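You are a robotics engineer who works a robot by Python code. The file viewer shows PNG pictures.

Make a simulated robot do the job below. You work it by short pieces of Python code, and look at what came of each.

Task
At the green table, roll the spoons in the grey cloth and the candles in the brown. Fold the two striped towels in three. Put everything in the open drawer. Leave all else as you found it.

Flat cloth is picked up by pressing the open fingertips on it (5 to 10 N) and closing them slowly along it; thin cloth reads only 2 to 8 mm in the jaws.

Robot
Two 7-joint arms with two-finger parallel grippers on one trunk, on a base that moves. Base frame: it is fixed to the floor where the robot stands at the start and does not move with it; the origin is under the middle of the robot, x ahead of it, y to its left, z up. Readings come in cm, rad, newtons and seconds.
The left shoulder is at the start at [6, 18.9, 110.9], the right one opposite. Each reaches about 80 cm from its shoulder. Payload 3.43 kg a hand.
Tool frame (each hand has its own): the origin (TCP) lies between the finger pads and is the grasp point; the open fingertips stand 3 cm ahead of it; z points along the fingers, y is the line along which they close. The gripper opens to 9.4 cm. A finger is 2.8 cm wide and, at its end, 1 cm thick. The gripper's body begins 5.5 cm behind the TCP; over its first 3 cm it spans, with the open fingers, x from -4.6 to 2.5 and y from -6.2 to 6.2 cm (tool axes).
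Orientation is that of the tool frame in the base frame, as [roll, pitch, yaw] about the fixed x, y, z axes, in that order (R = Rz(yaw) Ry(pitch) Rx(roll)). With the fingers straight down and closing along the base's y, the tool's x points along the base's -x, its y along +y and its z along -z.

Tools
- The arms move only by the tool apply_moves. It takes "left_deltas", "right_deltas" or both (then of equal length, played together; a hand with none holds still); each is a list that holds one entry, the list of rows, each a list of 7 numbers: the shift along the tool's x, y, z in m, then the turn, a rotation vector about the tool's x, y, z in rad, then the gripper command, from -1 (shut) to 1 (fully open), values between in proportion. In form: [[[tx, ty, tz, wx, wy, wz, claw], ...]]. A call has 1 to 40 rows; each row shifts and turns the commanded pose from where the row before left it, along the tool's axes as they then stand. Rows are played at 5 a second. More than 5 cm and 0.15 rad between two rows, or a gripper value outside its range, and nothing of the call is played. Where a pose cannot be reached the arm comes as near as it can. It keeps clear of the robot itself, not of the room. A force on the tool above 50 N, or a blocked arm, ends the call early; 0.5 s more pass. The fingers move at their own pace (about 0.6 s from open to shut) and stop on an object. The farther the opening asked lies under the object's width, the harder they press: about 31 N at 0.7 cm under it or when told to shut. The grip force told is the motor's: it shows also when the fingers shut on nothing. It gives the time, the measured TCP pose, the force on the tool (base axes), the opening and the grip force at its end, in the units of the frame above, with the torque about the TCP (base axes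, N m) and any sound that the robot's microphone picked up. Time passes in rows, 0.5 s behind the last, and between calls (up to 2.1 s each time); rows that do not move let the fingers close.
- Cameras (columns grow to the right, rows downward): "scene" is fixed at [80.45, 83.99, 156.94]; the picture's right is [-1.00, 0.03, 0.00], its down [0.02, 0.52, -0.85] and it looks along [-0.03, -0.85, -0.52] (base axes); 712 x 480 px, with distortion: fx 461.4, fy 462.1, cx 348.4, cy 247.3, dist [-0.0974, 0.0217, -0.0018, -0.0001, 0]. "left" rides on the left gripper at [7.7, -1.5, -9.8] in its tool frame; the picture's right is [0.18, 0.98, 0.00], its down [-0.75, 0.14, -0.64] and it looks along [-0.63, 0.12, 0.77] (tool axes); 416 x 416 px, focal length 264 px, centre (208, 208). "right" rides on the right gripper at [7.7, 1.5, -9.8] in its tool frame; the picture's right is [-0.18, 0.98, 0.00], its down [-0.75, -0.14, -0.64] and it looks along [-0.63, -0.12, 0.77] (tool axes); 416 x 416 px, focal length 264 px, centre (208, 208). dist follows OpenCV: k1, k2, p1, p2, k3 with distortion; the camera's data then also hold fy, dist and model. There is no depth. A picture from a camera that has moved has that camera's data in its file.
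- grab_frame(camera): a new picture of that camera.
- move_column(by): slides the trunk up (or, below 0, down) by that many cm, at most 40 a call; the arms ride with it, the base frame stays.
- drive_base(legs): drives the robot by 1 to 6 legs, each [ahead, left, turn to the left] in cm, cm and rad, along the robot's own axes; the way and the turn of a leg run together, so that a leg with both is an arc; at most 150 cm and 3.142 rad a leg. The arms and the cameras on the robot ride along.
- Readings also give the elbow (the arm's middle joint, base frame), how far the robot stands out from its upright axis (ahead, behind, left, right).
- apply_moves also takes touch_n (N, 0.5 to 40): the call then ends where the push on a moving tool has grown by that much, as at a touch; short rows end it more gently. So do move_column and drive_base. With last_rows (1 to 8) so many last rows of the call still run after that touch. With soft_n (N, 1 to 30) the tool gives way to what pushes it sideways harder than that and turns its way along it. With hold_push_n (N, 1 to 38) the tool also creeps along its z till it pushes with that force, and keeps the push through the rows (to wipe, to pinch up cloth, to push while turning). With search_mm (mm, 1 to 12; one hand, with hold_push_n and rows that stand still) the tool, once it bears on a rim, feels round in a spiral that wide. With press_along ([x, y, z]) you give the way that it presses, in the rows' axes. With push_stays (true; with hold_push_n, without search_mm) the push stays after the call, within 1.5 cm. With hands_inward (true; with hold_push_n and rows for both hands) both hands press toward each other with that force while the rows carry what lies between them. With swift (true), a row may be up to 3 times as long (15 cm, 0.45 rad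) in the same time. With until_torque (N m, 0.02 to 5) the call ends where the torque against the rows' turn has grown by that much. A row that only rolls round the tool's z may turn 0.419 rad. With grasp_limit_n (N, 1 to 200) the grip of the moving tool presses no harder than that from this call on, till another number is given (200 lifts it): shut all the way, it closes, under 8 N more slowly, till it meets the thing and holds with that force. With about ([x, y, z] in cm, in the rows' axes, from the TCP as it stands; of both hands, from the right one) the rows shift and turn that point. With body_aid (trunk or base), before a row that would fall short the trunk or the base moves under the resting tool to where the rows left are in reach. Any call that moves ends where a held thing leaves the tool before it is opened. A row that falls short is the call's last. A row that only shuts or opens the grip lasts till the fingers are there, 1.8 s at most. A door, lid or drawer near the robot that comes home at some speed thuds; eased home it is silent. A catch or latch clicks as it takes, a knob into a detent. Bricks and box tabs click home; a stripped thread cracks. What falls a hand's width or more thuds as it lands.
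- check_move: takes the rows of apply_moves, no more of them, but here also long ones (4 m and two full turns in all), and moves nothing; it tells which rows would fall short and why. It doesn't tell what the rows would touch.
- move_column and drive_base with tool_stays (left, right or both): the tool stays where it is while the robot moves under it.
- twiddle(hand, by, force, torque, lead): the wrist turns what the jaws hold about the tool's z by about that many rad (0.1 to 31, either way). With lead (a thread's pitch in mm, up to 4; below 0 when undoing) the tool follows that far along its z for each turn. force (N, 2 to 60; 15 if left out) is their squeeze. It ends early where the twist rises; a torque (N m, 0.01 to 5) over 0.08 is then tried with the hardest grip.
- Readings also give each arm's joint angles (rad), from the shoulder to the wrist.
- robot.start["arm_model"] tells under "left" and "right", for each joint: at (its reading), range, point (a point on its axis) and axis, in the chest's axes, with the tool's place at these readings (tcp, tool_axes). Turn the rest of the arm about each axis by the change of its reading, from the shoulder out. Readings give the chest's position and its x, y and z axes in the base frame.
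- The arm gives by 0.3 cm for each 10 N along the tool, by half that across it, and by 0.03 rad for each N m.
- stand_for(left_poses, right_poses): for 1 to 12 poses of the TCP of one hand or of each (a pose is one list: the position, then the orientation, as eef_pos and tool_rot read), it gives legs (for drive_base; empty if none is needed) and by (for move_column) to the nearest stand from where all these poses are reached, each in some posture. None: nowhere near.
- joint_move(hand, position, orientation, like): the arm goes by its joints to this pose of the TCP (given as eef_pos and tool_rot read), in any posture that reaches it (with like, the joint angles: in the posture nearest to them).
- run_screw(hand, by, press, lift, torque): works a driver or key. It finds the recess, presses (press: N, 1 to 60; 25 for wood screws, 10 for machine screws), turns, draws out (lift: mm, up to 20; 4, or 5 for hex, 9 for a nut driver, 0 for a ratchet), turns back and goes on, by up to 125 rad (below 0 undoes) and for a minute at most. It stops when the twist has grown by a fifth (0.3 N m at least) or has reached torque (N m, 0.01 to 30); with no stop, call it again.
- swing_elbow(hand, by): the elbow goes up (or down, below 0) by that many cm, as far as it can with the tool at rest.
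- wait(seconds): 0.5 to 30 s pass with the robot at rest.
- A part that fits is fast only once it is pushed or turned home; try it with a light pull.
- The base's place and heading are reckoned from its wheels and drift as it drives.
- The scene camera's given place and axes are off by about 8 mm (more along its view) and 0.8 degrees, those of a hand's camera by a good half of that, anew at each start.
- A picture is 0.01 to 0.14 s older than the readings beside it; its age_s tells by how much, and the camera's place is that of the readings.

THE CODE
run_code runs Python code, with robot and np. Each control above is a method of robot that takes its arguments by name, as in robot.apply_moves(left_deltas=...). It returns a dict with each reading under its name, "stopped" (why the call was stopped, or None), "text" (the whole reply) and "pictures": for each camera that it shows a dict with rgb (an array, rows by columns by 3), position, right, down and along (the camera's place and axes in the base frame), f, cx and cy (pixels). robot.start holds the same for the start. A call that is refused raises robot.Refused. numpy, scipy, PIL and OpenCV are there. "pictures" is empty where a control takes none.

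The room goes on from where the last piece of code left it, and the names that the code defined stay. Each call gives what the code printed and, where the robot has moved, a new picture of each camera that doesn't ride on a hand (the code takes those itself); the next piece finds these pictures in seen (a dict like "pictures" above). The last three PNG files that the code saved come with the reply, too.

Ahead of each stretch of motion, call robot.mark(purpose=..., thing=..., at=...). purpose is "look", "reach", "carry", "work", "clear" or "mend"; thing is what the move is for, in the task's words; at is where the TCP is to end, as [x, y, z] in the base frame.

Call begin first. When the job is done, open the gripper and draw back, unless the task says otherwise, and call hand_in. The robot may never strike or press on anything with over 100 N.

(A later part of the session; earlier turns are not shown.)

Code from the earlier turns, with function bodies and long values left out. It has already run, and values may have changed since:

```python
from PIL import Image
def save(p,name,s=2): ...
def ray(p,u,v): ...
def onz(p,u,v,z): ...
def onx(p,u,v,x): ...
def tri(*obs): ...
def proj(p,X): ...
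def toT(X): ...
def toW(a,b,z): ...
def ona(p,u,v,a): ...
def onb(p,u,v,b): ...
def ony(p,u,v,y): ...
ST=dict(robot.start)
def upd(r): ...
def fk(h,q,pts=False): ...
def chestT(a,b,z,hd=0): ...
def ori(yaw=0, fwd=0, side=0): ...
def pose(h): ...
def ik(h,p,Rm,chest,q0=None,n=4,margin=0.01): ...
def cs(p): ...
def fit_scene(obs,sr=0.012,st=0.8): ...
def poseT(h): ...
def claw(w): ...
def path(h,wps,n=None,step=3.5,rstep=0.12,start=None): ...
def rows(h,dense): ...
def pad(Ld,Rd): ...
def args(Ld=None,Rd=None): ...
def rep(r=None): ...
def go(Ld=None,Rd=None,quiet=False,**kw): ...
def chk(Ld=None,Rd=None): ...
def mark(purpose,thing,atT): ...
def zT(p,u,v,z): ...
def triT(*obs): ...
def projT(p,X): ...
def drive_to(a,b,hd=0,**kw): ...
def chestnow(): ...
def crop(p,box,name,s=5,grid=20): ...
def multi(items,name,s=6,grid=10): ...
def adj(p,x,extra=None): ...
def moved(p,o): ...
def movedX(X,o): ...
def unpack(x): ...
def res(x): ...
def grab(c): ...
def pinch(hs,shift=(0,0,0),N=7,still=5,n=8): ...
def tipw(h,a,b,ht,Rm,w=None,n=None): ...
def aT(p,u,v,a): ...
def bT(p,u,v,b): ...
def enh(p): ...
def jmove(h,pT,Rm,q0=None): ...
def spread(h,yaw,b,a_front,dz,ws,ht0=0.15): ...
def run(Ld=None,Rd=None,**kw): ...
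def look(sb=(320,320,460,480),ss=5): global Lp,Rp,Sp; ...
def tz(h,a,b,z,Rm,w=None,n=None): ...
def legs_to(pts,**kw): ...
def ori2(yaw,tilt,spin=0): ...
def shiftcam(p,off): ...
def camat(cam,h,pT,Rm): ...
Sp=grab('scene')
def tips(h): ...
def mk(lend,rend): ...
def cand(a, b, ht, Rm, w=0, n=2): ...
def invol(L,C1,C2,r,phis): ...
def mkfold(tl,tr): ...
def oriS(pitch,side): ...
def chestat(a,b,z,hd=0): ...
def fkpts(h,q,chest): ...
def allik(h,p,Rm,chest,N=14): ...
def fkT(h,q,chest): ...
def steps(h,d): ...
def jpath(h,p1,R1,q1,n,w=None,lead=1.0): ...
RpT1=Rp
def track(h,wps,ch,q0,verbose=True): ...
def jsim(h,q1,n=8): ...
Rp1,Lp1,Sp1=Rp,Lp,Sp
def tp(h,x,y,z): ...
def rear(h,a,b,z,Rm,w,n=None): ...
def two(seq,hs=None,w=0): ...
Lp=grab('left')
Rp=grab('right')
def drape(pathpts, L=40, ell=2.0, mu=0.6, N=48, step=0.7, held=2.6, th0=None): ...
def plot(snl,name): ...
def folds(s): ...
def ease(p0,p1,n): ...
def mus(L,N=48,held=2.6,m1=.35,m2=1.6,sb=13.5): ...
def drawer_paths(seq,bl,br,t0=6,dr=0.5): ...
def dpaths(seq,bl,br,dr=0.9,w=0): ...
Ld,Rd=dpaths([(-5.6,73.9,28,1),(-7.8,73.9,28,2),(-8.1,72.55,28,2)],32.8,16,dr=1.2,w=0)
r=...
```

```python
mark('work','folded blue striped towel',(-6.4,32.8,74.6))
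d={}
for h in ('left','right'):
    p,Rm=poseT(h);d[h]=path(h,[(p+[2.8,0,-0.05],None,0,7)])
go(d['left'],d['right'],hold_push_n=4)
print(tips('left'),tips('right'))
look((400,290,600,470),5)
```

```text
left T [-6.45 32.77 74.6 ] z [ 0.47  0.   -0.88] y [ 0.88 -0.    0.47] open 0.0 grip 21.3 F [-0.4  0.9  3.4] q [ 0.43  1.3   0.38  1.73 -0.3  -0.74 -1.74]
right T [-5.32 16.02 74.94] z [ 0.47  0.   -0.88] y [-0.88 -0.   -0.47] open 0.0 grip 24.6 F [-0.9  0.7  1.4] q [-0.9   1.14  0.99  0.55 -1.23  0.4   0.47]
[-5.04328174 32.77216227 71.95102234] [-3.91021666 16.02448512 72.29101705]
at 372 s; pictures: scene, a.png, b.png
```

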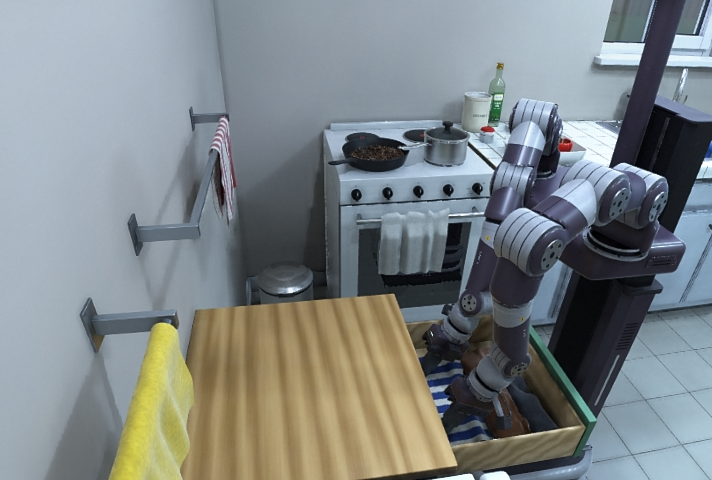

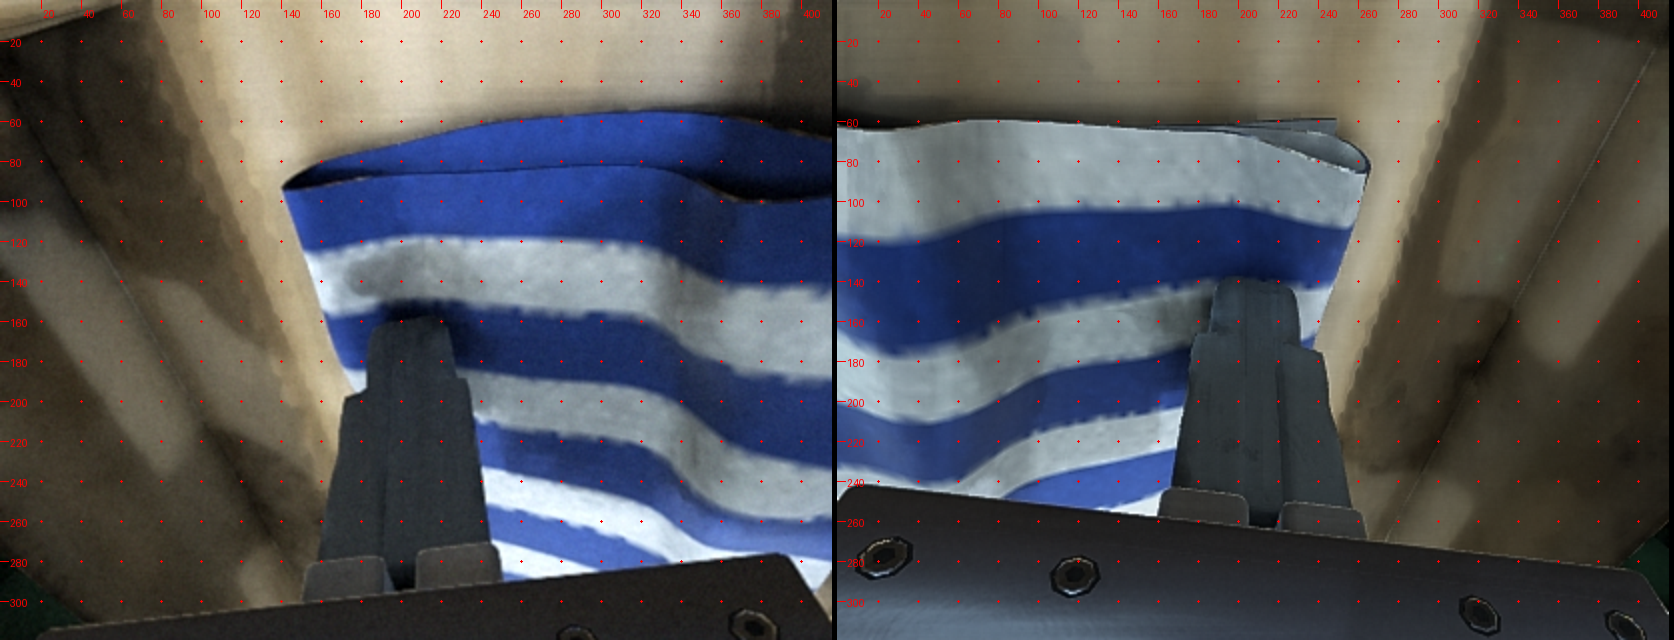

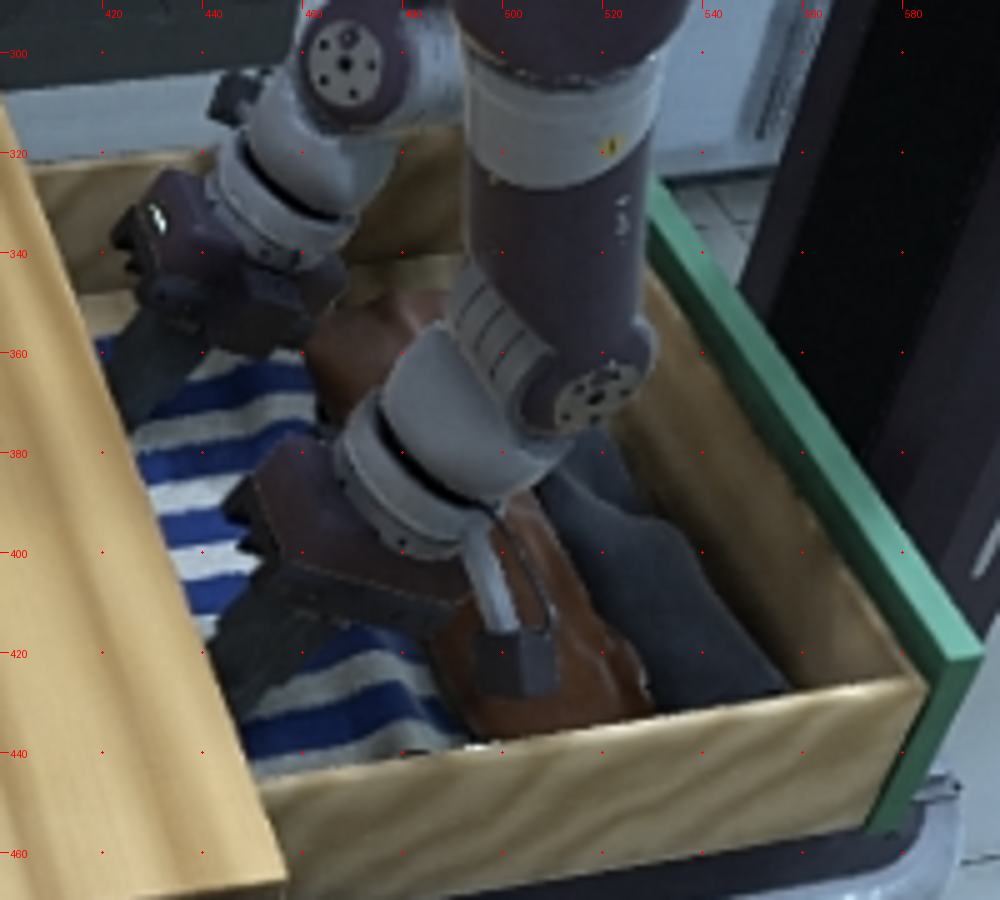

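```python
mark('clear','folded blue striped towel',(-10,32.8,86))
Ld,Rd=dpaths([(-5.6,73.4,28,1),(-7.5,77,22,2),(-9.3,83,10,3)],32.8,16,dr=1.1,w=3)
run(Ld,Rd)
look((400,290,600,470),5)
```

```text
left T [-9.81 32.91 85.93] z [ 0.18 -0.   -0.98] y [0.98 0.   0.18] open 3.0 grip 0.0 F [0.3 0.3 0.2] q [ 0.4   0.88  0.3   2.04 -0.29 -0.25 -1.68]
right T [-8.78 16.06 86.13] z [ 0.18 -0.   -0.98] y [-0.98 -0.   -0.18] open 3.0 grip 0.0 F [ 0.3  0.7 -0.2] q [-0.85  0.88  0.56  1.28 -0.42  0.34 -0.32]
at 373 s; pictures: scene, a.png, b.png
```

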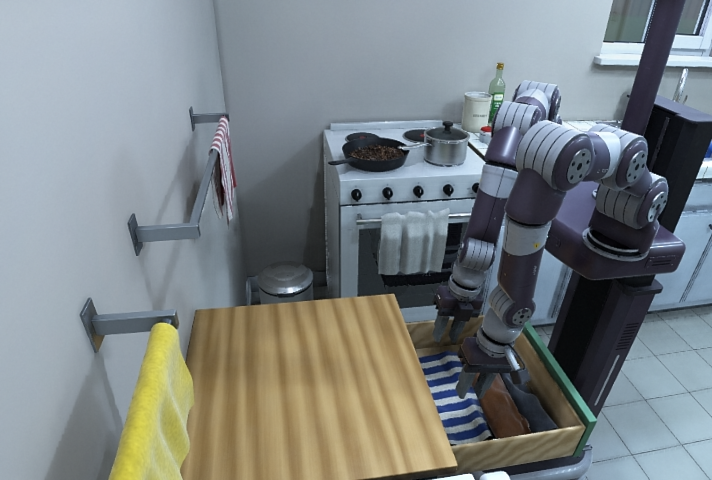

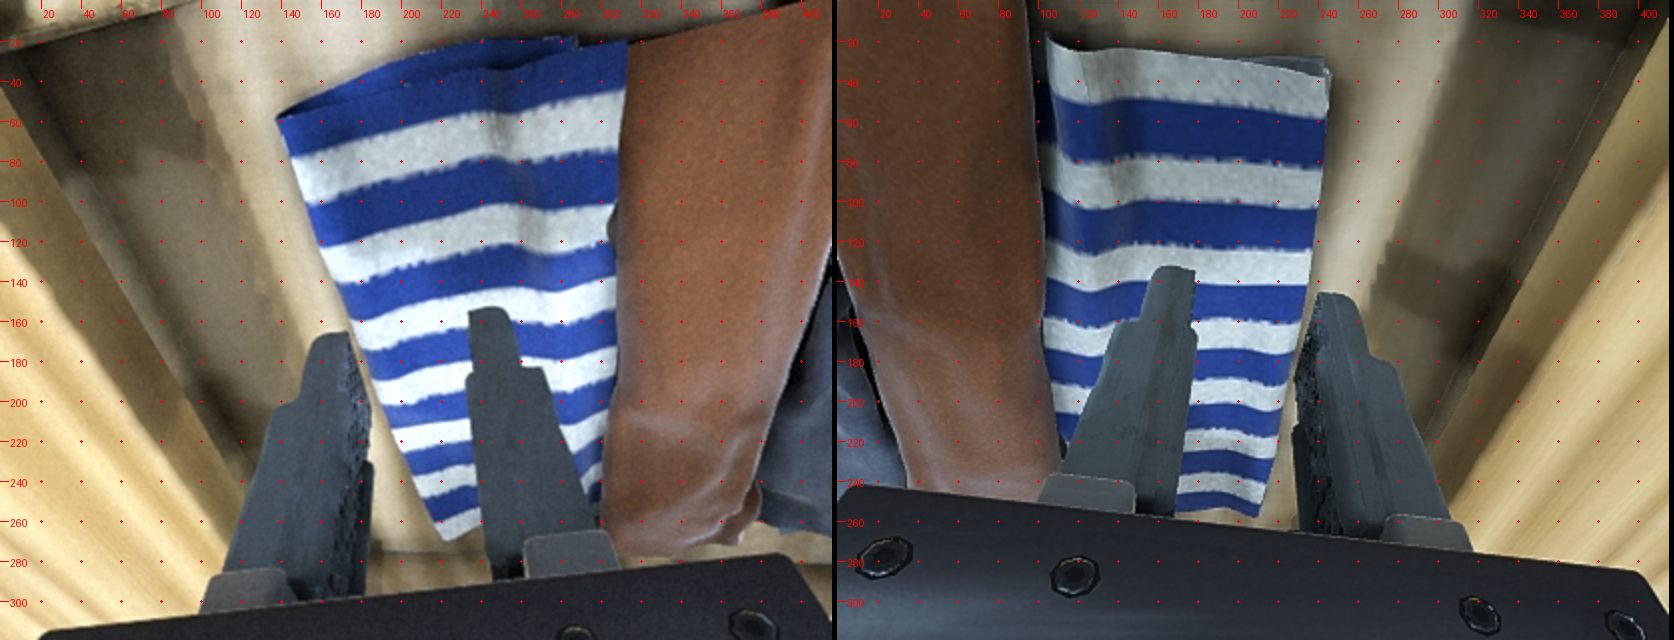

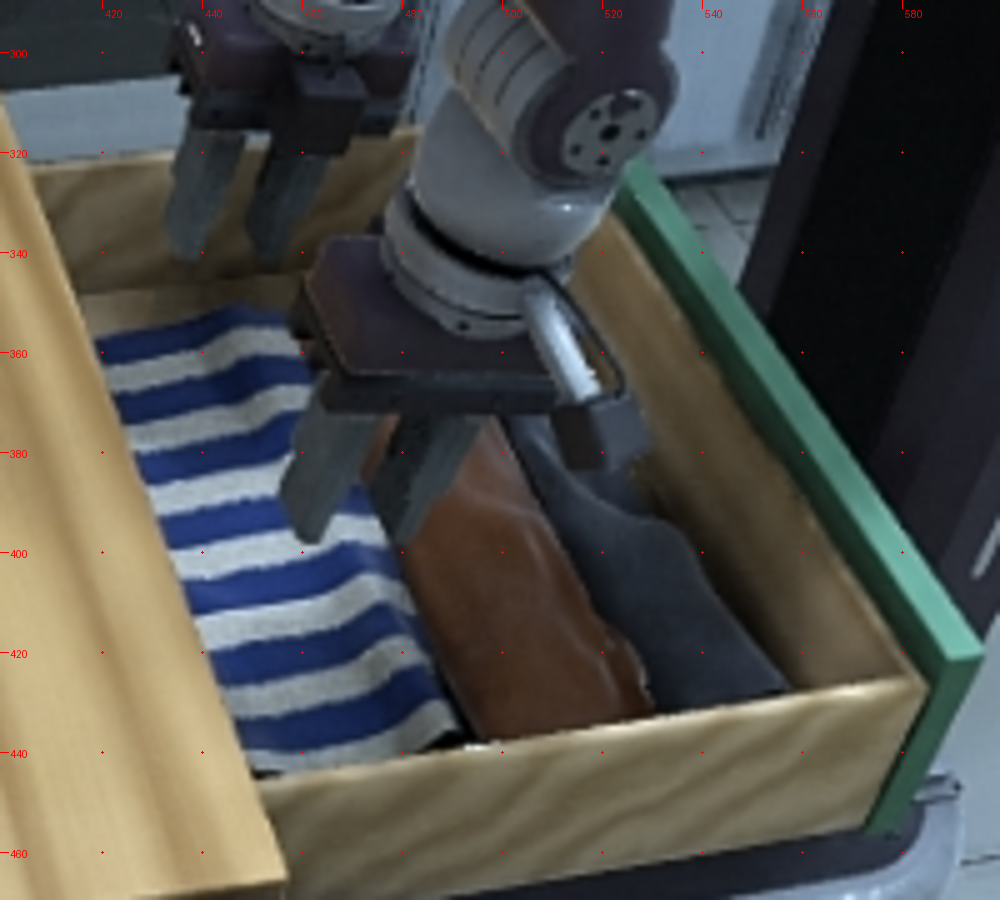

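```python
print('R far',zT(Rp,137,58,72.5),'near fold',zT(Rp,288,18,72.4),'hem',zT(Rp,313,20,72),'far-left',zT(Rp,220,269,72.5))
print('L far',zT(Lp,246,37,72.4),'E2',zT(Lp,243,28,71.7),'hem',zT(Lp,104,14,71.8),'far right',zT(Lp,210,258,72.4))
# red towel corners from earlier pictures
print('red FL',triT((Rp1,91,119),(RpT1,142,128.5)),zT(Rp1,91,119,102))
for cb in (-6.3,-12):
  ch=chestat(-26,cb,121.5)
  for h,b,sd,q0 in [('left',-10.3,-55,[-0.01,1.13,0.17,1.44,-0.9,-1.32,0.3]),('right',-32.5,50,[0.38,0.95,0.84,0.66,-1.33,-1.37,0.67])]:
    bf=27 if h=='left' else 4
    print(cb,h)
    track(h,[(29,b-np.sign(sd)*7,104,90,sd),(40.5,b-np.sign(sd)*2,103.5,90,sd),(26,b+1,112,55,sd),(15,b+3,128,36,sd),(20,(b+bf)/2,128,36,sd),(28,bf,123,36,sd)],ch,q0)
```

```text
R far [-1.32 10.99 72.5 ] near fold [-12.97  10.33  72.4 ] hem [-14.63  10.77  72.  ] far-left [-3.88 38.16 72.5 ]
L far [-5.23 37.51 72.4 ] E2 [-5.4  37.95 71.7 ] hem [-15.41  37.12  71.8 ] far right [-2.78 10.64 72.4 ]
red FL (array([ 39.17,  -8.1 , 101.73]), [0.1, 0.1]) [ 40.2   -7.78 102.  ]
-6.3 left
   (29, np.float64(-3.3000000000000007), 104, 90, -55) [ 0.1   1.01  0.32  1.71 -1.06 -1.52  0.09] 0.0 elb [  9.  15. 130.] wr [ 16.  16. 104.]
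   (40.5, np.float64(-8.3), 103.5, 90, -55) [-0.03  1.28  0.11  1.27 -0.98 -1.28  0.4 ] 0.02 elb [ 11.  12. 126.] wr [ 27.  11. 103.]
   (26, -9.3, 112, 55, -55) [-0.07  0.6   0.17  2.02 -1.12 -1.05  0.87] 0.0 elb [  2.  11. 144.] wr [ 15.  10. 120.]
   (15, -7.300000000000001, 128, 36, -55) [-0.02  0.07 -0.1   2.29 -1.73 -0.97  1.88] 0.0 elb [-16.  12. 153.] wr [  7.  12. 139.]
   (20, 8.35, 128, 36, -55) [ 0.44  0.32 -0.13  1.99 -2.   -1.34  1.85] 0.01 elb [-10.  17. 152.] wr [ 12.  28. 139.]
   (28, 27, 123, 36, -55) [ 0.7   0.95 -0.21  1.21 -2.13 -1.65  1.95] 0.01 elb [ -0.  29. 140.] wr [ 20.  46. 133.]
-6.3 right
   (29, np.float64(-39.5), 104, 90, 50) [ 0.76  0.97  0.86  0.66 -1.62 -1.61  0.66] 0.0 elb [ -0. -44. 123.] wr [ 14. -57. 104.]
   (40.5, np.float64(-34.5), 103.5, 90, 50) [ 0.54  1.33  0.51  0.41 -1.47 -1.45  0.89] 0.01 elb [  5. -41. 118.] wr [ 25. -52. 104.]
   (26, -31.5, 112, 55, 50) [ 0.62  0.3   0.96  1.15 -1.85 -1.31  1.26] 0.01 elb [ -3. -37. 138.] wr [ 14. -49. 120.]
   (15, -29.5, 128, 36, 50) [ 0.7  -0.19  0.75  1.45 -2.16 -1.53  1.88] 0.01 elb [-14. -31. 149.] wr [  6. -47. 140.]
   (20, -14.25, 128, 36, 50) [ 0.22 -0.28  0.78  1.53 -2.   -1.15  2.08] 0.01 elb [-14. -27. 149.] wr [ 11. -32. 140.]
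   (28, 4, 123, 36, 50) [-0.28  0.09  0.76  1.23 -1.84 -0.72  2.22] 0.0 elb [ -5. -21. 145.] wr [ 19. -14. 135.]
-12 left
   (29, np.float64(-3.3000000000000007), 104, 90, -55) [ 0.25  1.02  0.3   1.68 -1.21 -1.52  0.13] 0.01 elb [  9.  14. 131.] wr [ 16.  16. 104.]
   (40.5, np.float64(-8.3), 103.5, 90, -55) [ 0.09  1.28  0.11  1.26 -1.1  -1.33  0.44] 0.02 elb [ 11.  10. 126.] wr [ 27.  11. 103.]
   (26, -9.3, 112, 55, -55) [ 0.09  0.59  0.17  2.01 -1.28 -1.11  0.89] 0.02 elb [  2.   9. 144.] wr [ 15.  10. 120.]
   (15, -7.300000000000001, 128, 36, -55) [ 0.19  0.08 -0.09  2.26 -1.85 -1.12  1.85] 0.02 elb [-16.   8. 153.] wr [  7.  12. 139.]
   (20, 8.35, 128, 36, -55) [ 0.57  0.4  -0.13  1.87 -2.07 -1.45  1.83] 0.01 elb [ -9.  14. 151.] wr [ 12.  28. 139.]
   (28, 27, 123, 36, -55) [ 0.78  1.16 -0.26  0.85 -2.13 -1.82  2.07] 0.02 elb [  1.  27. 135.] wr [ 20.  46. 134.]
-12 right
   (29, np.float64(-39.5), 104, 90, 50) [ 0.66  0.81  1.    0.77 -1.54 -1.55  0.55] 0.01 elb [  0. -47. 125.] wr [ 14. -58. 104.]
   (40.5, np.float64(-34.5), 103.5, 90, 50) [ 0.44  1.16  0.69  0.51 -1.39 -1.39  0.77] 0.0 elb [  6. -43. 120.] wr [ 25. -52. 103.]
   (26, -31.5, 112, 55, 50) [ 0.5   0.19  1.01  1.27 -1.74 -1.22  1.21] 0.01 elb [ -3. -40. 140.] wr [ 14. -49. 121.]
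   (15, -29.5, 128, 36, 50) [ 0.56 -0.29  0.74  1.6  -2.11 -1.41  1.92] 0.01 elb [-16. -34. 150.] wr [  6. -47. 140.]
   (20, -14.25, 128, 36, 50) [ 0.04 -0.26  0.7   1.62 -1.94 -0.99  2.13] 0.01 elb [-14. -31. 150.] wr [ 11. -32. 140.]
   (28, 4, 123, 36, 50) [-0.41  0.21  0.64  1.23 -1.83 -0.61  2.28] 0.01 elb [ -4. -24. 145.] wr [ 19. -14. 135.]
at 373 s; pictures: none, as the robot has not moved
```

```python
multi([(Lp,(85,0,260,150),6),(Sp,(440,395,505,450),10)],'a.png',3,10)
a_=np.asarray(Image.open('a.png')).astype(float);Image.fromarray((255*(a_/255)**0.7).astype('uint8')).save('a.png')
S=shiftcam(Sp,(-0.45,-0.2,0))
```

```text
at 373 s; pictures: a.png
```

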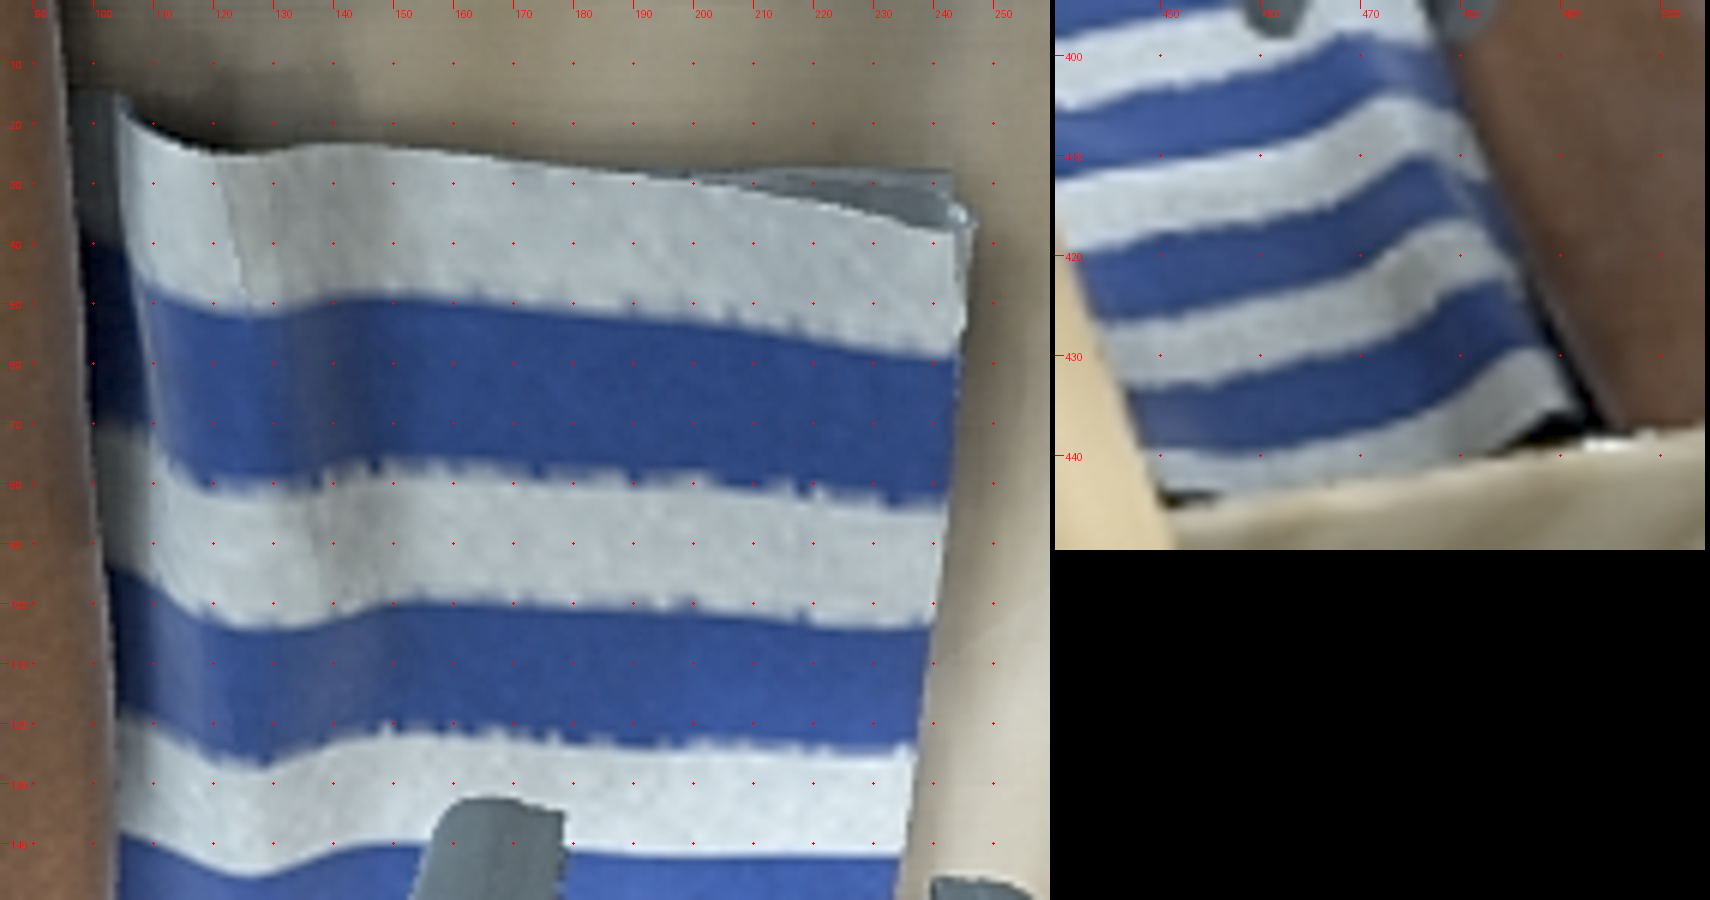

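```python
mark('clear','folded blue striped towel',(-7,30,101))
Ld=path('left',[tz('left',-6,30,98,ori(-90,14),2.7,5)]);Rd=path('right',[tz('right',-6,9,98,ori(90,14),2.8,5)])
run(Ld,Rd)
da=chestnow()[0][0]+26.2;db=chestnow()[0][1]+6.3
RgL=oriS(90,-55);RgR=oriS(90,50)
pL=np.array([29.5+da,-2.5+db,103.5])-3*RgL[:,2];pR=np.array([31+da,-40+db,103.5])-3*RgR[:,2]
qL,e=ik('left',pL,RgL,chestnow(),[0.1,1.01,0.32,1.71,-1.06,-1.52,0.09],1);print(qL,e);jsim('left',qL)
qR,e=ik('right',pR,RgR,chestnow(),[0.76,1.1,0.5,0.9,-1.62,-1.61,0.66],1);print(qR,e);jsim('right',qR)
```

```text
left T [ -6.7   30.   100.92] z [ 0.24 -0.   -0.97] y [ 0.97 -0.    0.24] open 2.69 grip 0.1 F [0.3 0.2 0. ] q [ 0.29  0.65 -0.2   2.42 -1.96 -0.08  0.11]
right T [ -6.63   8.93 100.87] z [ 0.23  0.   -0.97] y [-0.97 -0.   -0.23] open 3.0 grip 0.1 F [0.1 0.5 0.1] q [-0.71  0.41  0.52  1.65 -0.39  0.41 -0.51]
[ 0.11  1.01  0.31  1.7  -1.08 -1.51  0.12] 0.0
   [-6. 30. 98.] cam [ -9.  38. 111.]
   [-5. 25. 97.] cam [ -8.  36. 107.]
   [-3. 21. 96.] cam [ -7.  33. 104.]
   [-2. 16. 96.] cam [ -6.  30. 102.]
   [ 1. 13. 97.] cam [ -5.  27. 100.]
   [ 3. 10. 98.] cam [-3. 24. 98.]
   [  5.   8. 100.] cam [-2. 21. 96.]
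   [  7.   6. 101.] cam [-0. 19. 95.]
   [  9.   6. 103.] cam [ 1. 17. 95.]
[ 0.74  1.13  0.5   0.88 -1.6  -1.59  0.63] 0.0
   [-6.  9. 98.] cam [ -9.   0. 111.]
   [ 4.  8. 98.] cam [ -3.  -3. 108.]
   [12.  4. 98.] cam [  3.  -7. 105.]
   [ 18.  -0. 100.] cam [  8. -12. 103.]
   [ 22.  -6. 101.] cam [ 11. -18. 101.]
   [ 23. -12. 102.] cam [ 12. -24.  99.]
   [ 21. -19. 103.] cam [ 11. -30.  98.]
   [ 17. -25. 103.] cam [  8. -36.  96.]
   [ 11. -31. 103.] cam [  2. -41.  95.]
at 375 s; pictures: scene
```

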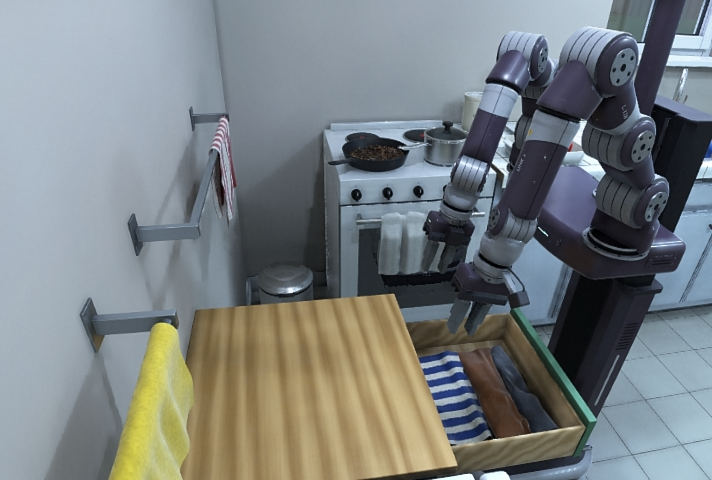

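```python
mark('reach','red striped towel',pR)
jmove('right',pR,RgR,qR)
mark('reach','red striped towel',pL)
jmove('left',pL,RgL,qL)
Lp0=grab('left');Rp0=grab('right')
mark('reach','red striped towel',(28,0,103.5))
legs_to([(-36,-5.8,0),(-26.3,-6.3,0)])
rep()
look((190,90,330,280),5)
multi([(Rp,(0,0,416,416),2),(Lp,(0,0,416,416),2)],'a.png',3,20)
```

```text
ik [ 0.74  1.13  0.5   0.88 -1.6  -1.59  0.63] 0.0
left T [ -6.64  29.87 100.94] z [ 0.24  0.   -0.97] y [ 0.97 -0.    0.24] open 2.69 grip 0.2 F [0.1 0.3 0.2] q [ 0.29  0.65 -0.2   2.42 -2.02 -0.08  0.16]
right T [  8.7  -33.71 103.49] z [0.64 0.77 0.  ] y [-0.77  0.64  0.  ] open 3.0 grip 0.1 F [-1.6  0.6  0.1] q [ 0.74  1.14  0.44  0.94 -1.6  -1.6   0.62]
ik [ 0.12  1.01  0.31  1.7  -1.08 -1.51  0.12] 0.0
left T [  7.46   8.58 103.46] z [ 0.57 -0.82  0.  ] y [ 0.82  0.57 -0.  ] open 2.69 grip 0.0 F [0.1 0.4 0.2] q [ 0.11  1.18 -0.05  1.92 -1.08 -1.53  0.08]
right T [  8.76 -33.71 103.41] z [0.64 0.77 0.  ] y [-0.77  0.64  0.  ] open 3.0 grip 0.1 F [-1.6  0.9  0. ] q [ 0.74  1.14  0.44  0.94 -1.6  -1.6   0.62]
[[10.83 -8.13 -0.  ]
 [ 9.7  -0.5   0.  ]]
base T [-26.3  -6.    0. ] 0.1 None
left T [ 28.05  -0.09 103.53] z [ 0.57 -0.82  0.  ] y [ 0.82  0.57 -0.  ] open 2.69 grip 0.1 F [0.1 0.4 0.1] q [ 0.11  1.18 -0.05  1.92 -1.08 -1.53  0.08]
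right T [ 29.36 -42.36 103.45] z [0.64 0.77 0.  ] y [-0.77  0.64  0.  ] open 3.0 grip 0.0 F [-2.   0.5 -0.3] q [ 0.74  1.14  0.44  0.94 -1.6  -1.6   0.62]
at 383 s; pictures: scene, b.png, a.png
```

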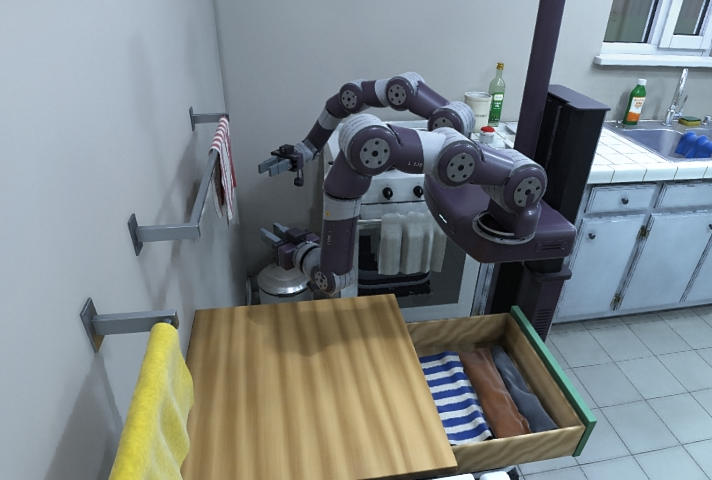

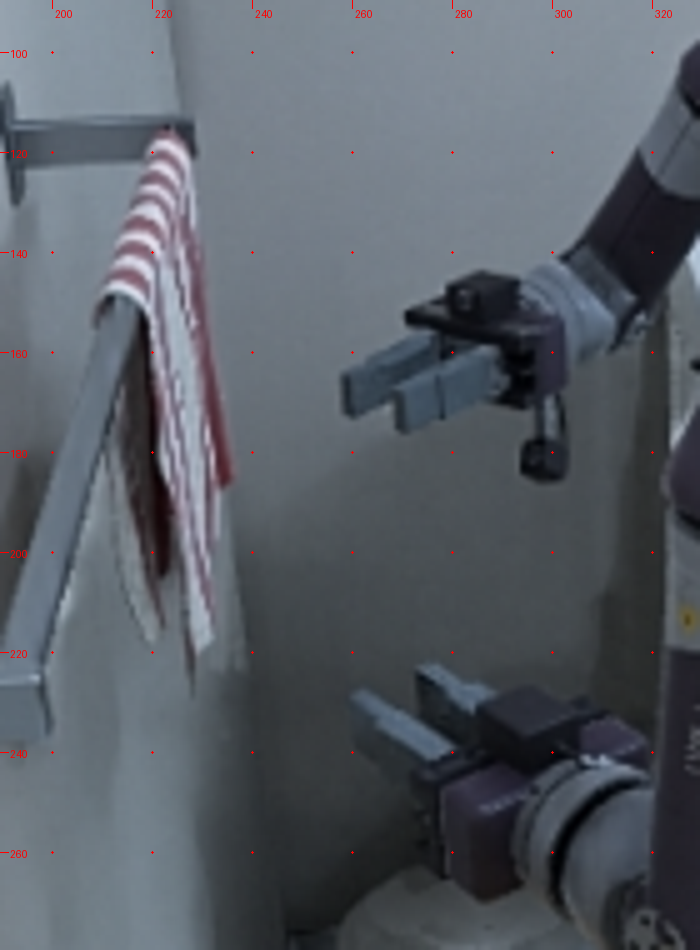

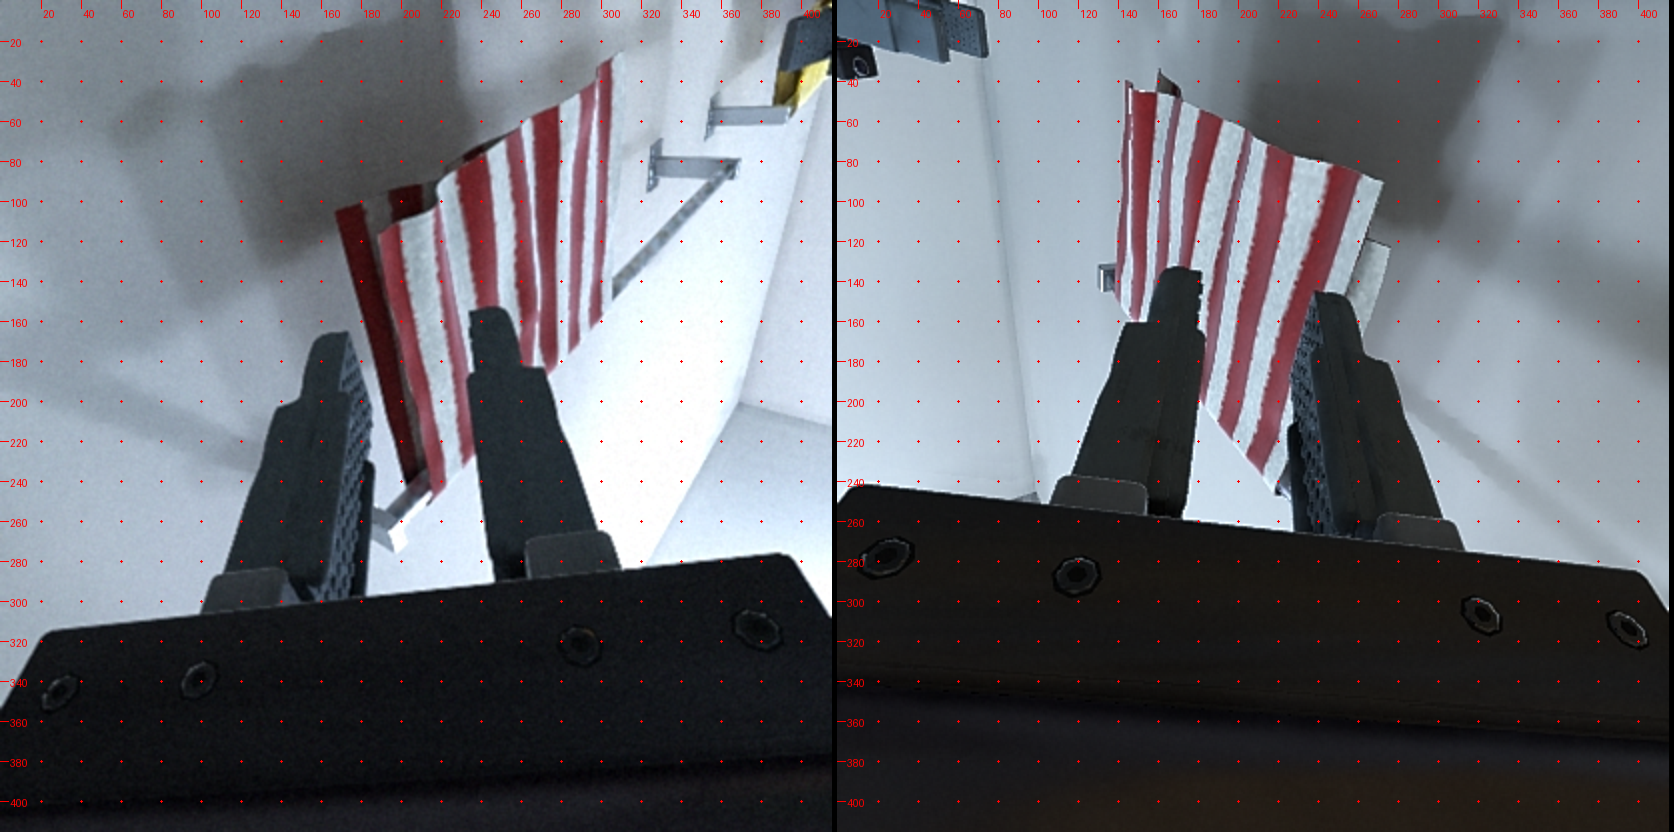

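```python
Rp1,Lp1,Sp1=Rp,Lp,Sp
multi([(Rp,(160,80,230,135),9),(Rp,(275,15,325,70),9)],'a.png',8,10)
multi([(Lp,(225,65,290,135),9),(Lp,(135,25,185,70),11)],'b.png',8,10)
crop(Sp,(210,150,290,240),'c.png',11,10)
```

```text
at 383 s; pictures: a.png, b.png, c.png
```

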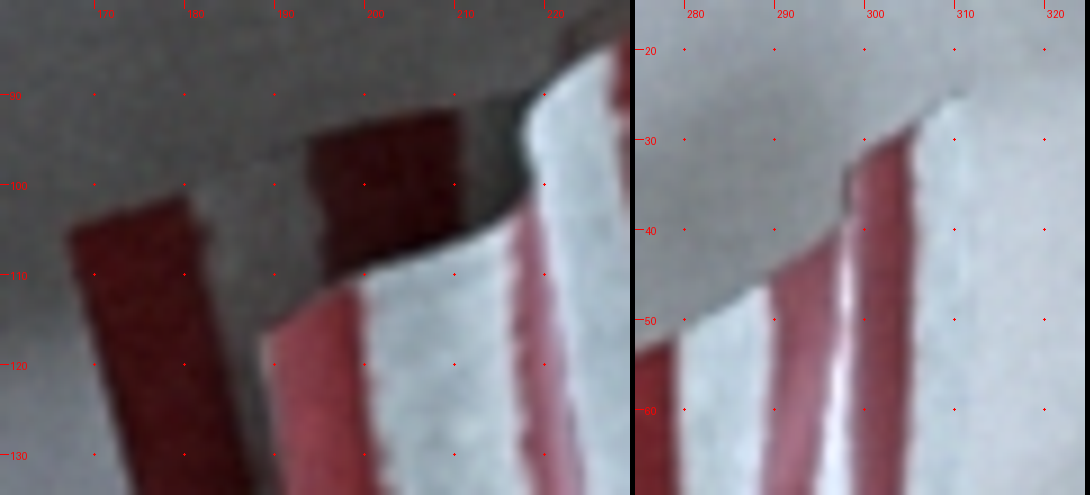

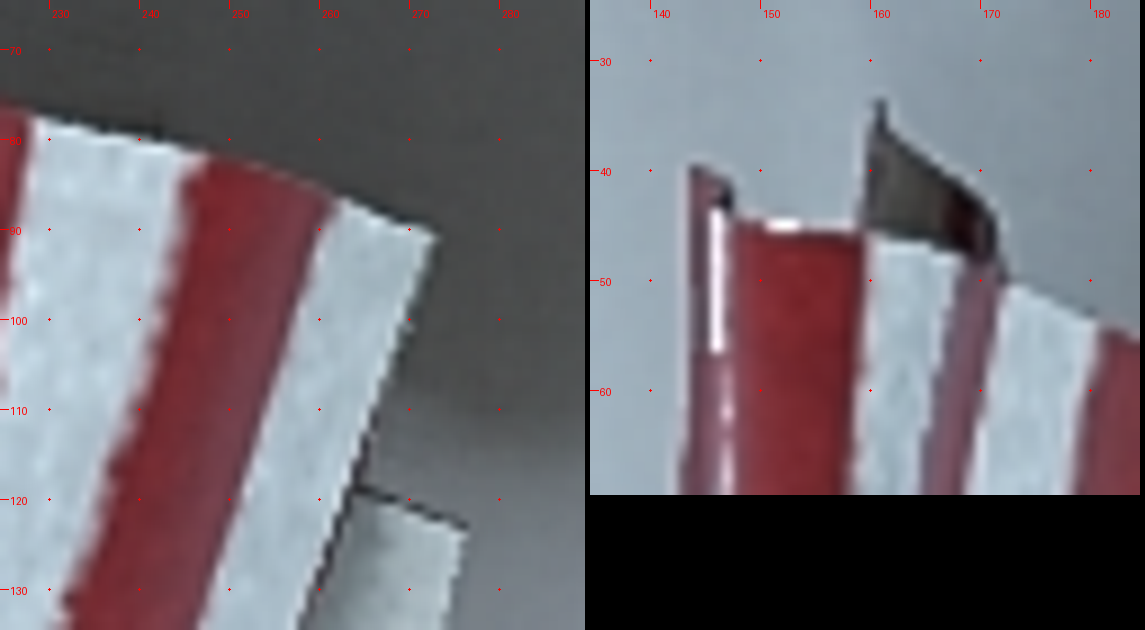

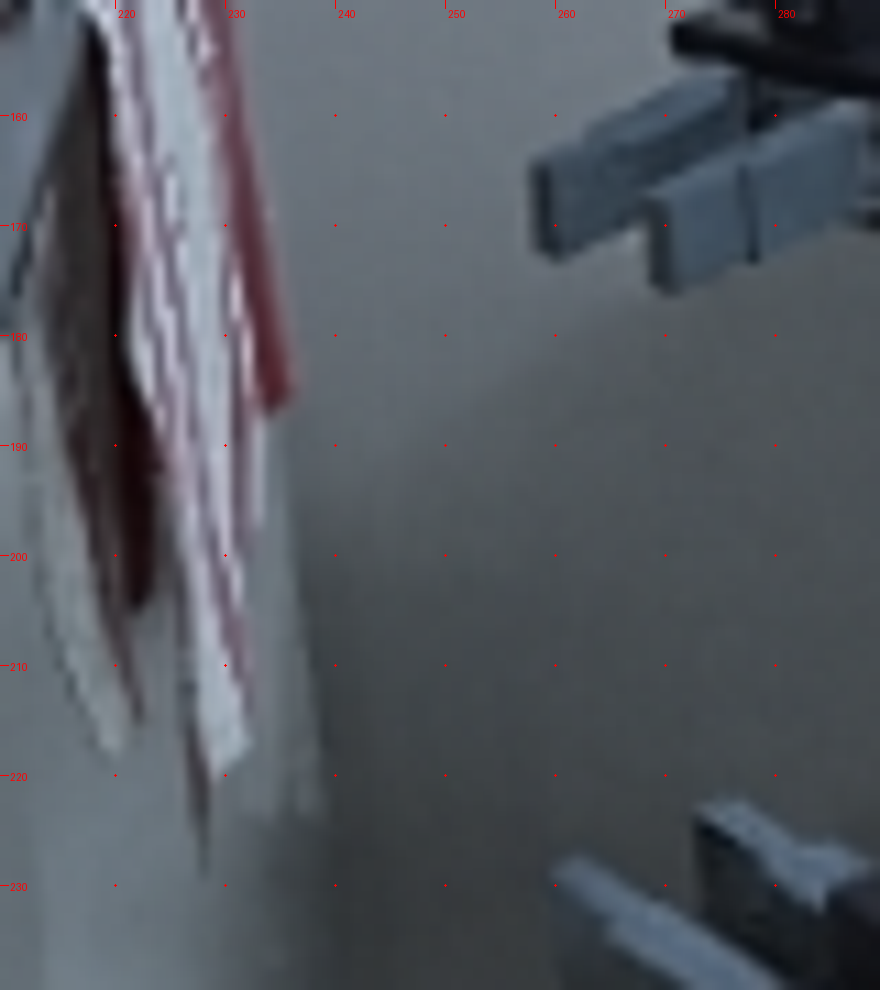

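```python
print('L front inner top',projT(Sp1,tp('left',-1.2,-1.35,3)),'obs (272.7,223.5)','rear outer top',projT(Sp1,tp('left',-1.2,2.35,3)),'obs (259.3,228.7)')
print('R rear mid',projT(Sp1,tp('right',0,-2.0,3)),'obs (258.9,168.6)','front mid',projT(Sp1,tp('right',0,2.0,3)),'obs (269.6,171.8)')
for nm,r,l in [('FL0',(312,24.5),(273.3,90.3)),('FL1',(305.8,28),(262,86.3)),('FL2',(298.5,33),(246.5,81.3)),('FL3',(297,39.5),(228.3,77)),('FR0',(188.5,116.5),(143.5,39.5)),('FR1',(199,110),(146,40.5)),('FR2',(216.3,103.5),(147.5,43)),('BR0',(166.8,105),(160.7,33.5)),('BR1',(180.5,101),(161,35.5))]:
    print(nm,triT((Rp1,*r),(Lp1,*l)))
for off in [(-0.45,-0.2,0),(-0.7,-0.2,0)]:
    S=shiftcam(Sp1,off)
    print(off,'FL',triT((Lp1,273.3,90.3),(S,228.2,229.5)),'BL',triT((Lp1,276.7,123),(S,220,218.3)),'FR',triT((Rp1,188.5,116.5),(S,236.3,185.5)))
print('BL',triT((Lp1,276.7,123),(Lp0,*projT(Lp0,(41.2,-7.5,104)))))
```

```text
L front inner top [275.58600879 224.73119294] obs (272.7,223.5) rear outer top [262.25946592 229.81125444] obs (259.3,228.7)
R rear mid [263.75565261 169.60957116] obs (258.9,168.6) front mid [273.68374943 172.37274341] obs (269.6,171.8)
FL0 (array([ 39.59,  -7.6 , 101.57]), [0.3, 0.3])
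FL1 (array([ 39.78,  -9.03, 101.71]), [0.34, 0.34])
FL2 (array([ 39.82, -10.98, 101.91]), [0.38, 0.38])
FL3 (array([ 39.17, -12.76, 102.2 ]), [0.29, 0.29])
FR0 (array([ 39.93, -32.54, 103.74]), [0.08, 0.08])
FR1 (array([ 39.7 , -31.3 , 103.61]), [0.07, 0.07])
FR2 (array([ 39.06, -29.54, 103.58]), [0.03, 0.03])
BR0 (array([ 42.5 , -32.58, 102.85]), [0.05, 0.05])
BR1 (array([ 41.9 , -31.33, 102.89]), [0.04, 0.04])
(-0.45, -0.2, 0) FL (array([ 39.91,  -7.81, 101.87]), [0.13, 0.13]) BL (array([ 41.6 ,  -7.76, 104.9 ]), [0.06, 0.06]) FR (array([ 39.94, -32.37, 103.16]), [0.53, 0.53])
(-0.7, -0.2, 0) FL (array([ 39.69,  -7.7 , 101.86]), [0.06, 0.06]) BL (array([ 41.39,  -7.67, 104.88]), [0.13, 0.13]) FR (array([ 39.71, -32.57, 103.07]), [0.52, 0.52])
BL (array([ 39.03,  -6.05, 103.68]), [0.21, 0.21])
at 383 s; pictures: none, as the robot has not moved
```

```python
RgL=oriS(90,-62)
Ld=path('left',[rear('left',38.8,-5.0,103.15,RgL,2.7,5),rear('left',40.6,-6.7,103.15,RgL,2.7,3)])
for ps,pit in [(58,88),(56,86),(54,86),(52,86)]:
    RgR=oriS(pit,ps)
    Rd=path('right',[rear('right',38.4,-35.0,105.0,RgR,2.8,5),rear('right',40.6,-33.6,105.0,RgR,2.8,3)])
    t=robot.check_move(**args(Ld,Rd))['text'];q,e=ik('right',Rd[-1][0],RgR,chestnow(),ST['right_joint angles'],1);print(ps,pit,t[:40],q,e)
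    if t.startswith('every') and e<0.03 and q[3]>0.3: break
mark('reach','red striped towel',Ld[-1][0])
run(Ld,Rd)
look((200,140,290,260),7)
```

```text
58 88 every row is in reach [ 0.53  1.36  0.23  0.68 -1.57 -1.54  0.91] 0.01
left T [ 38.02  -4.48 103.14] z [ 0.47 -0.88 -0.  ] y [ 0.88  0.47 -0.  ] open 2.69 grip 0.0 F [ 0.2  0.5 -0.1] q [ 0.02  1.41 -0.19  1.4  -1.16 -1.34  0.47]
right T [ 37.78 -35.22 105.16] z [ 0.53  0.85 -0.02] y [-0.85  0.53  0.03] open 3.0 grip 0.0 F [-1.6  0.4 -0.1] q [ 0.53  1.34  0.24  0.7  -1.57 -1.54  0.89]
at 385 s; pictures: scene, a.png, b.png
```

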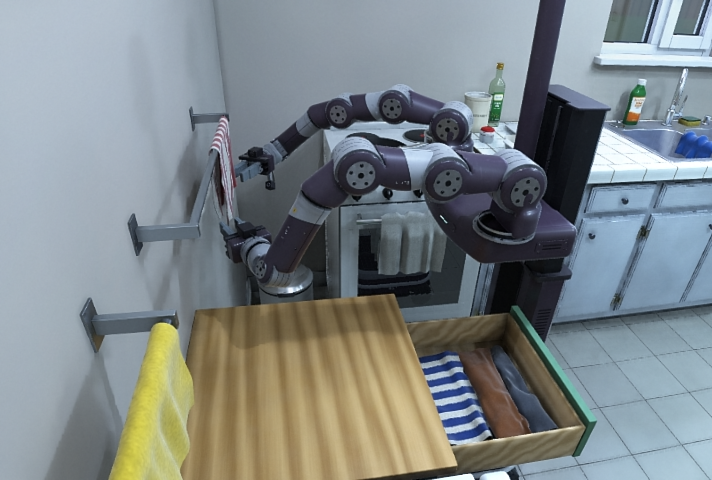

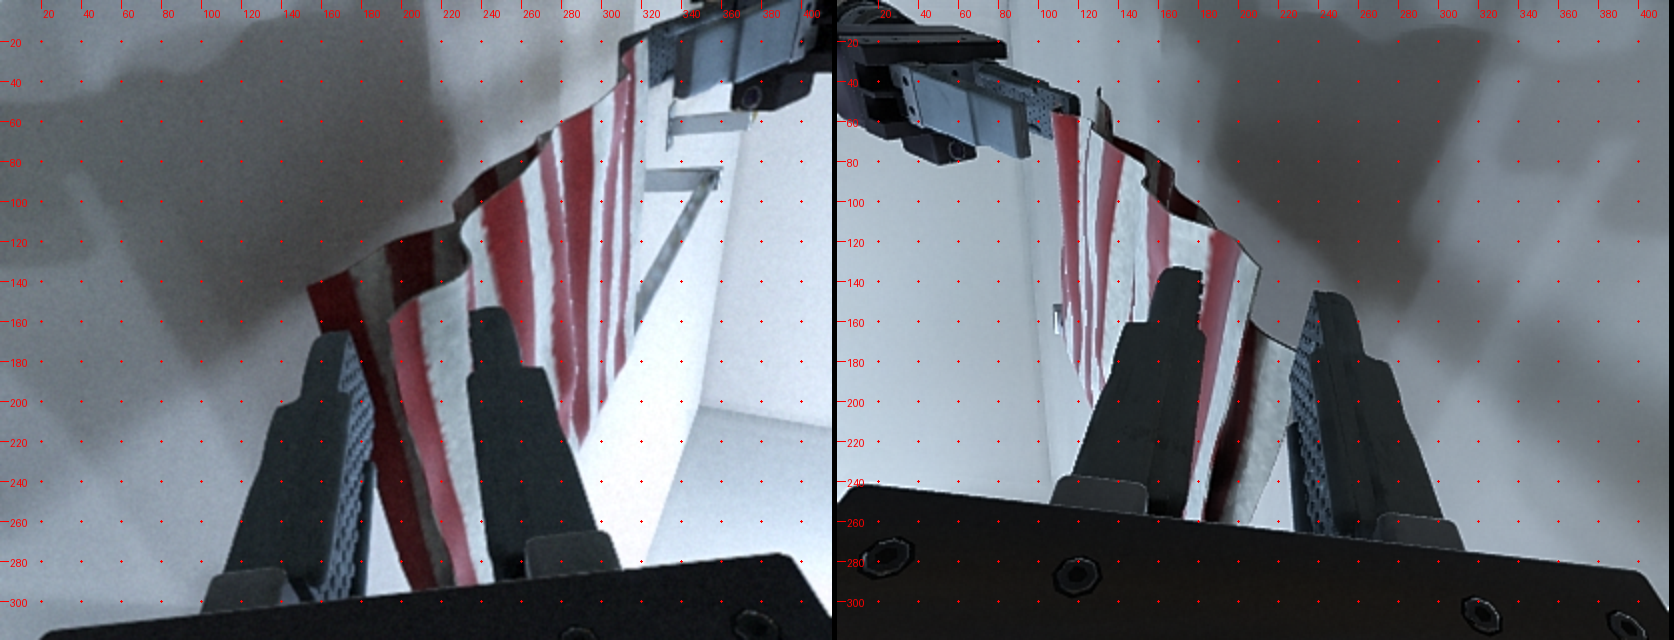

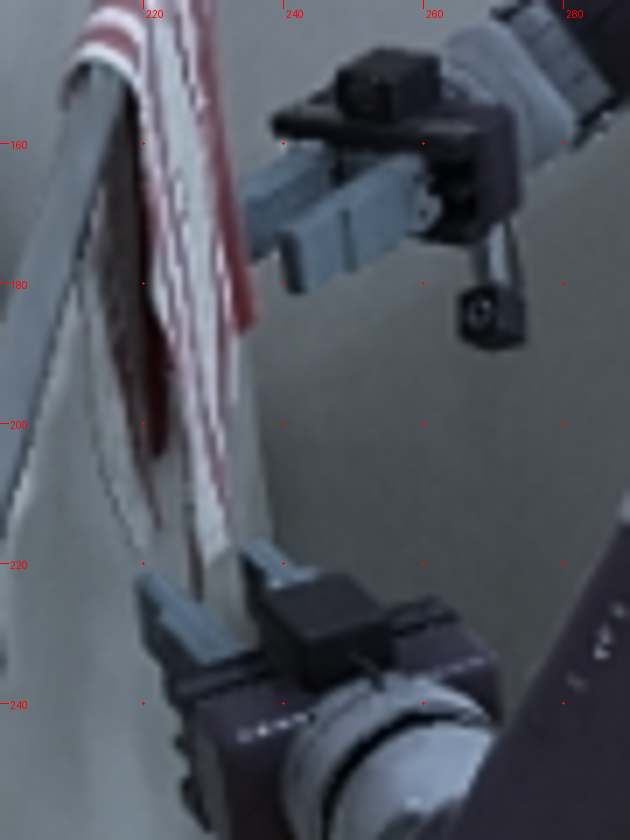

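```python
S=shiftcam(Sp,(-0.7,-0.2,0))
print('FL',triT((Lp,211,133),(Lp1,273.3,90.3)),triT((Lp,211,133),(S,228.2,229.5)))
print('FR',triT((Rp,194,160),(Rp1,188.5,116.5)),triT((Rp,194,160),(Lp,107,55.5)))
print('BR',triT((Rp,153,142.5),(Rp1,166.8,105)))
for h,c in (('left',Lp),('right',Rp)):
    w=ST[h+'_opening'];s=1 if h=='left' else -1
    print(h,'rear inner tip',tp(h,0,s*w/2,3).round(2))
print('R tip low corner in L cam',projT(Lp,tp('right',1.2,-1.5,3)),projT(Lp,tp('right',1.2,2.0,3)))
multi([(Lp,(70,35,140,90),9),(Rp,(295,0,360,60),8)],'a.png',8,10)
```

```text
FL (array([ 39.75,  -7.82, 101.91]), [0.02, 0.02]) (array([ 39.7 ,  -7.71, 101.83]), [0.03, 0.03])
FR (array([ 39.58, -32.96, 103.53]), [0.08, 0.08]) (array([ 39.89, -32.51, 104.11]), [0.27, 0.27])
BR (array([ 42.  , -33.08, 102.64]), [0.09, 0.09])
left rear inner tip [ 40.62  -6.49 103.13]
right rear inner tip [ 40.64 -33.47 105.07]
R tip low corner in L cam [112.65774332  49.69927593] [88.9311422  52.49281138]
at 385 s; pictures: a.png
```

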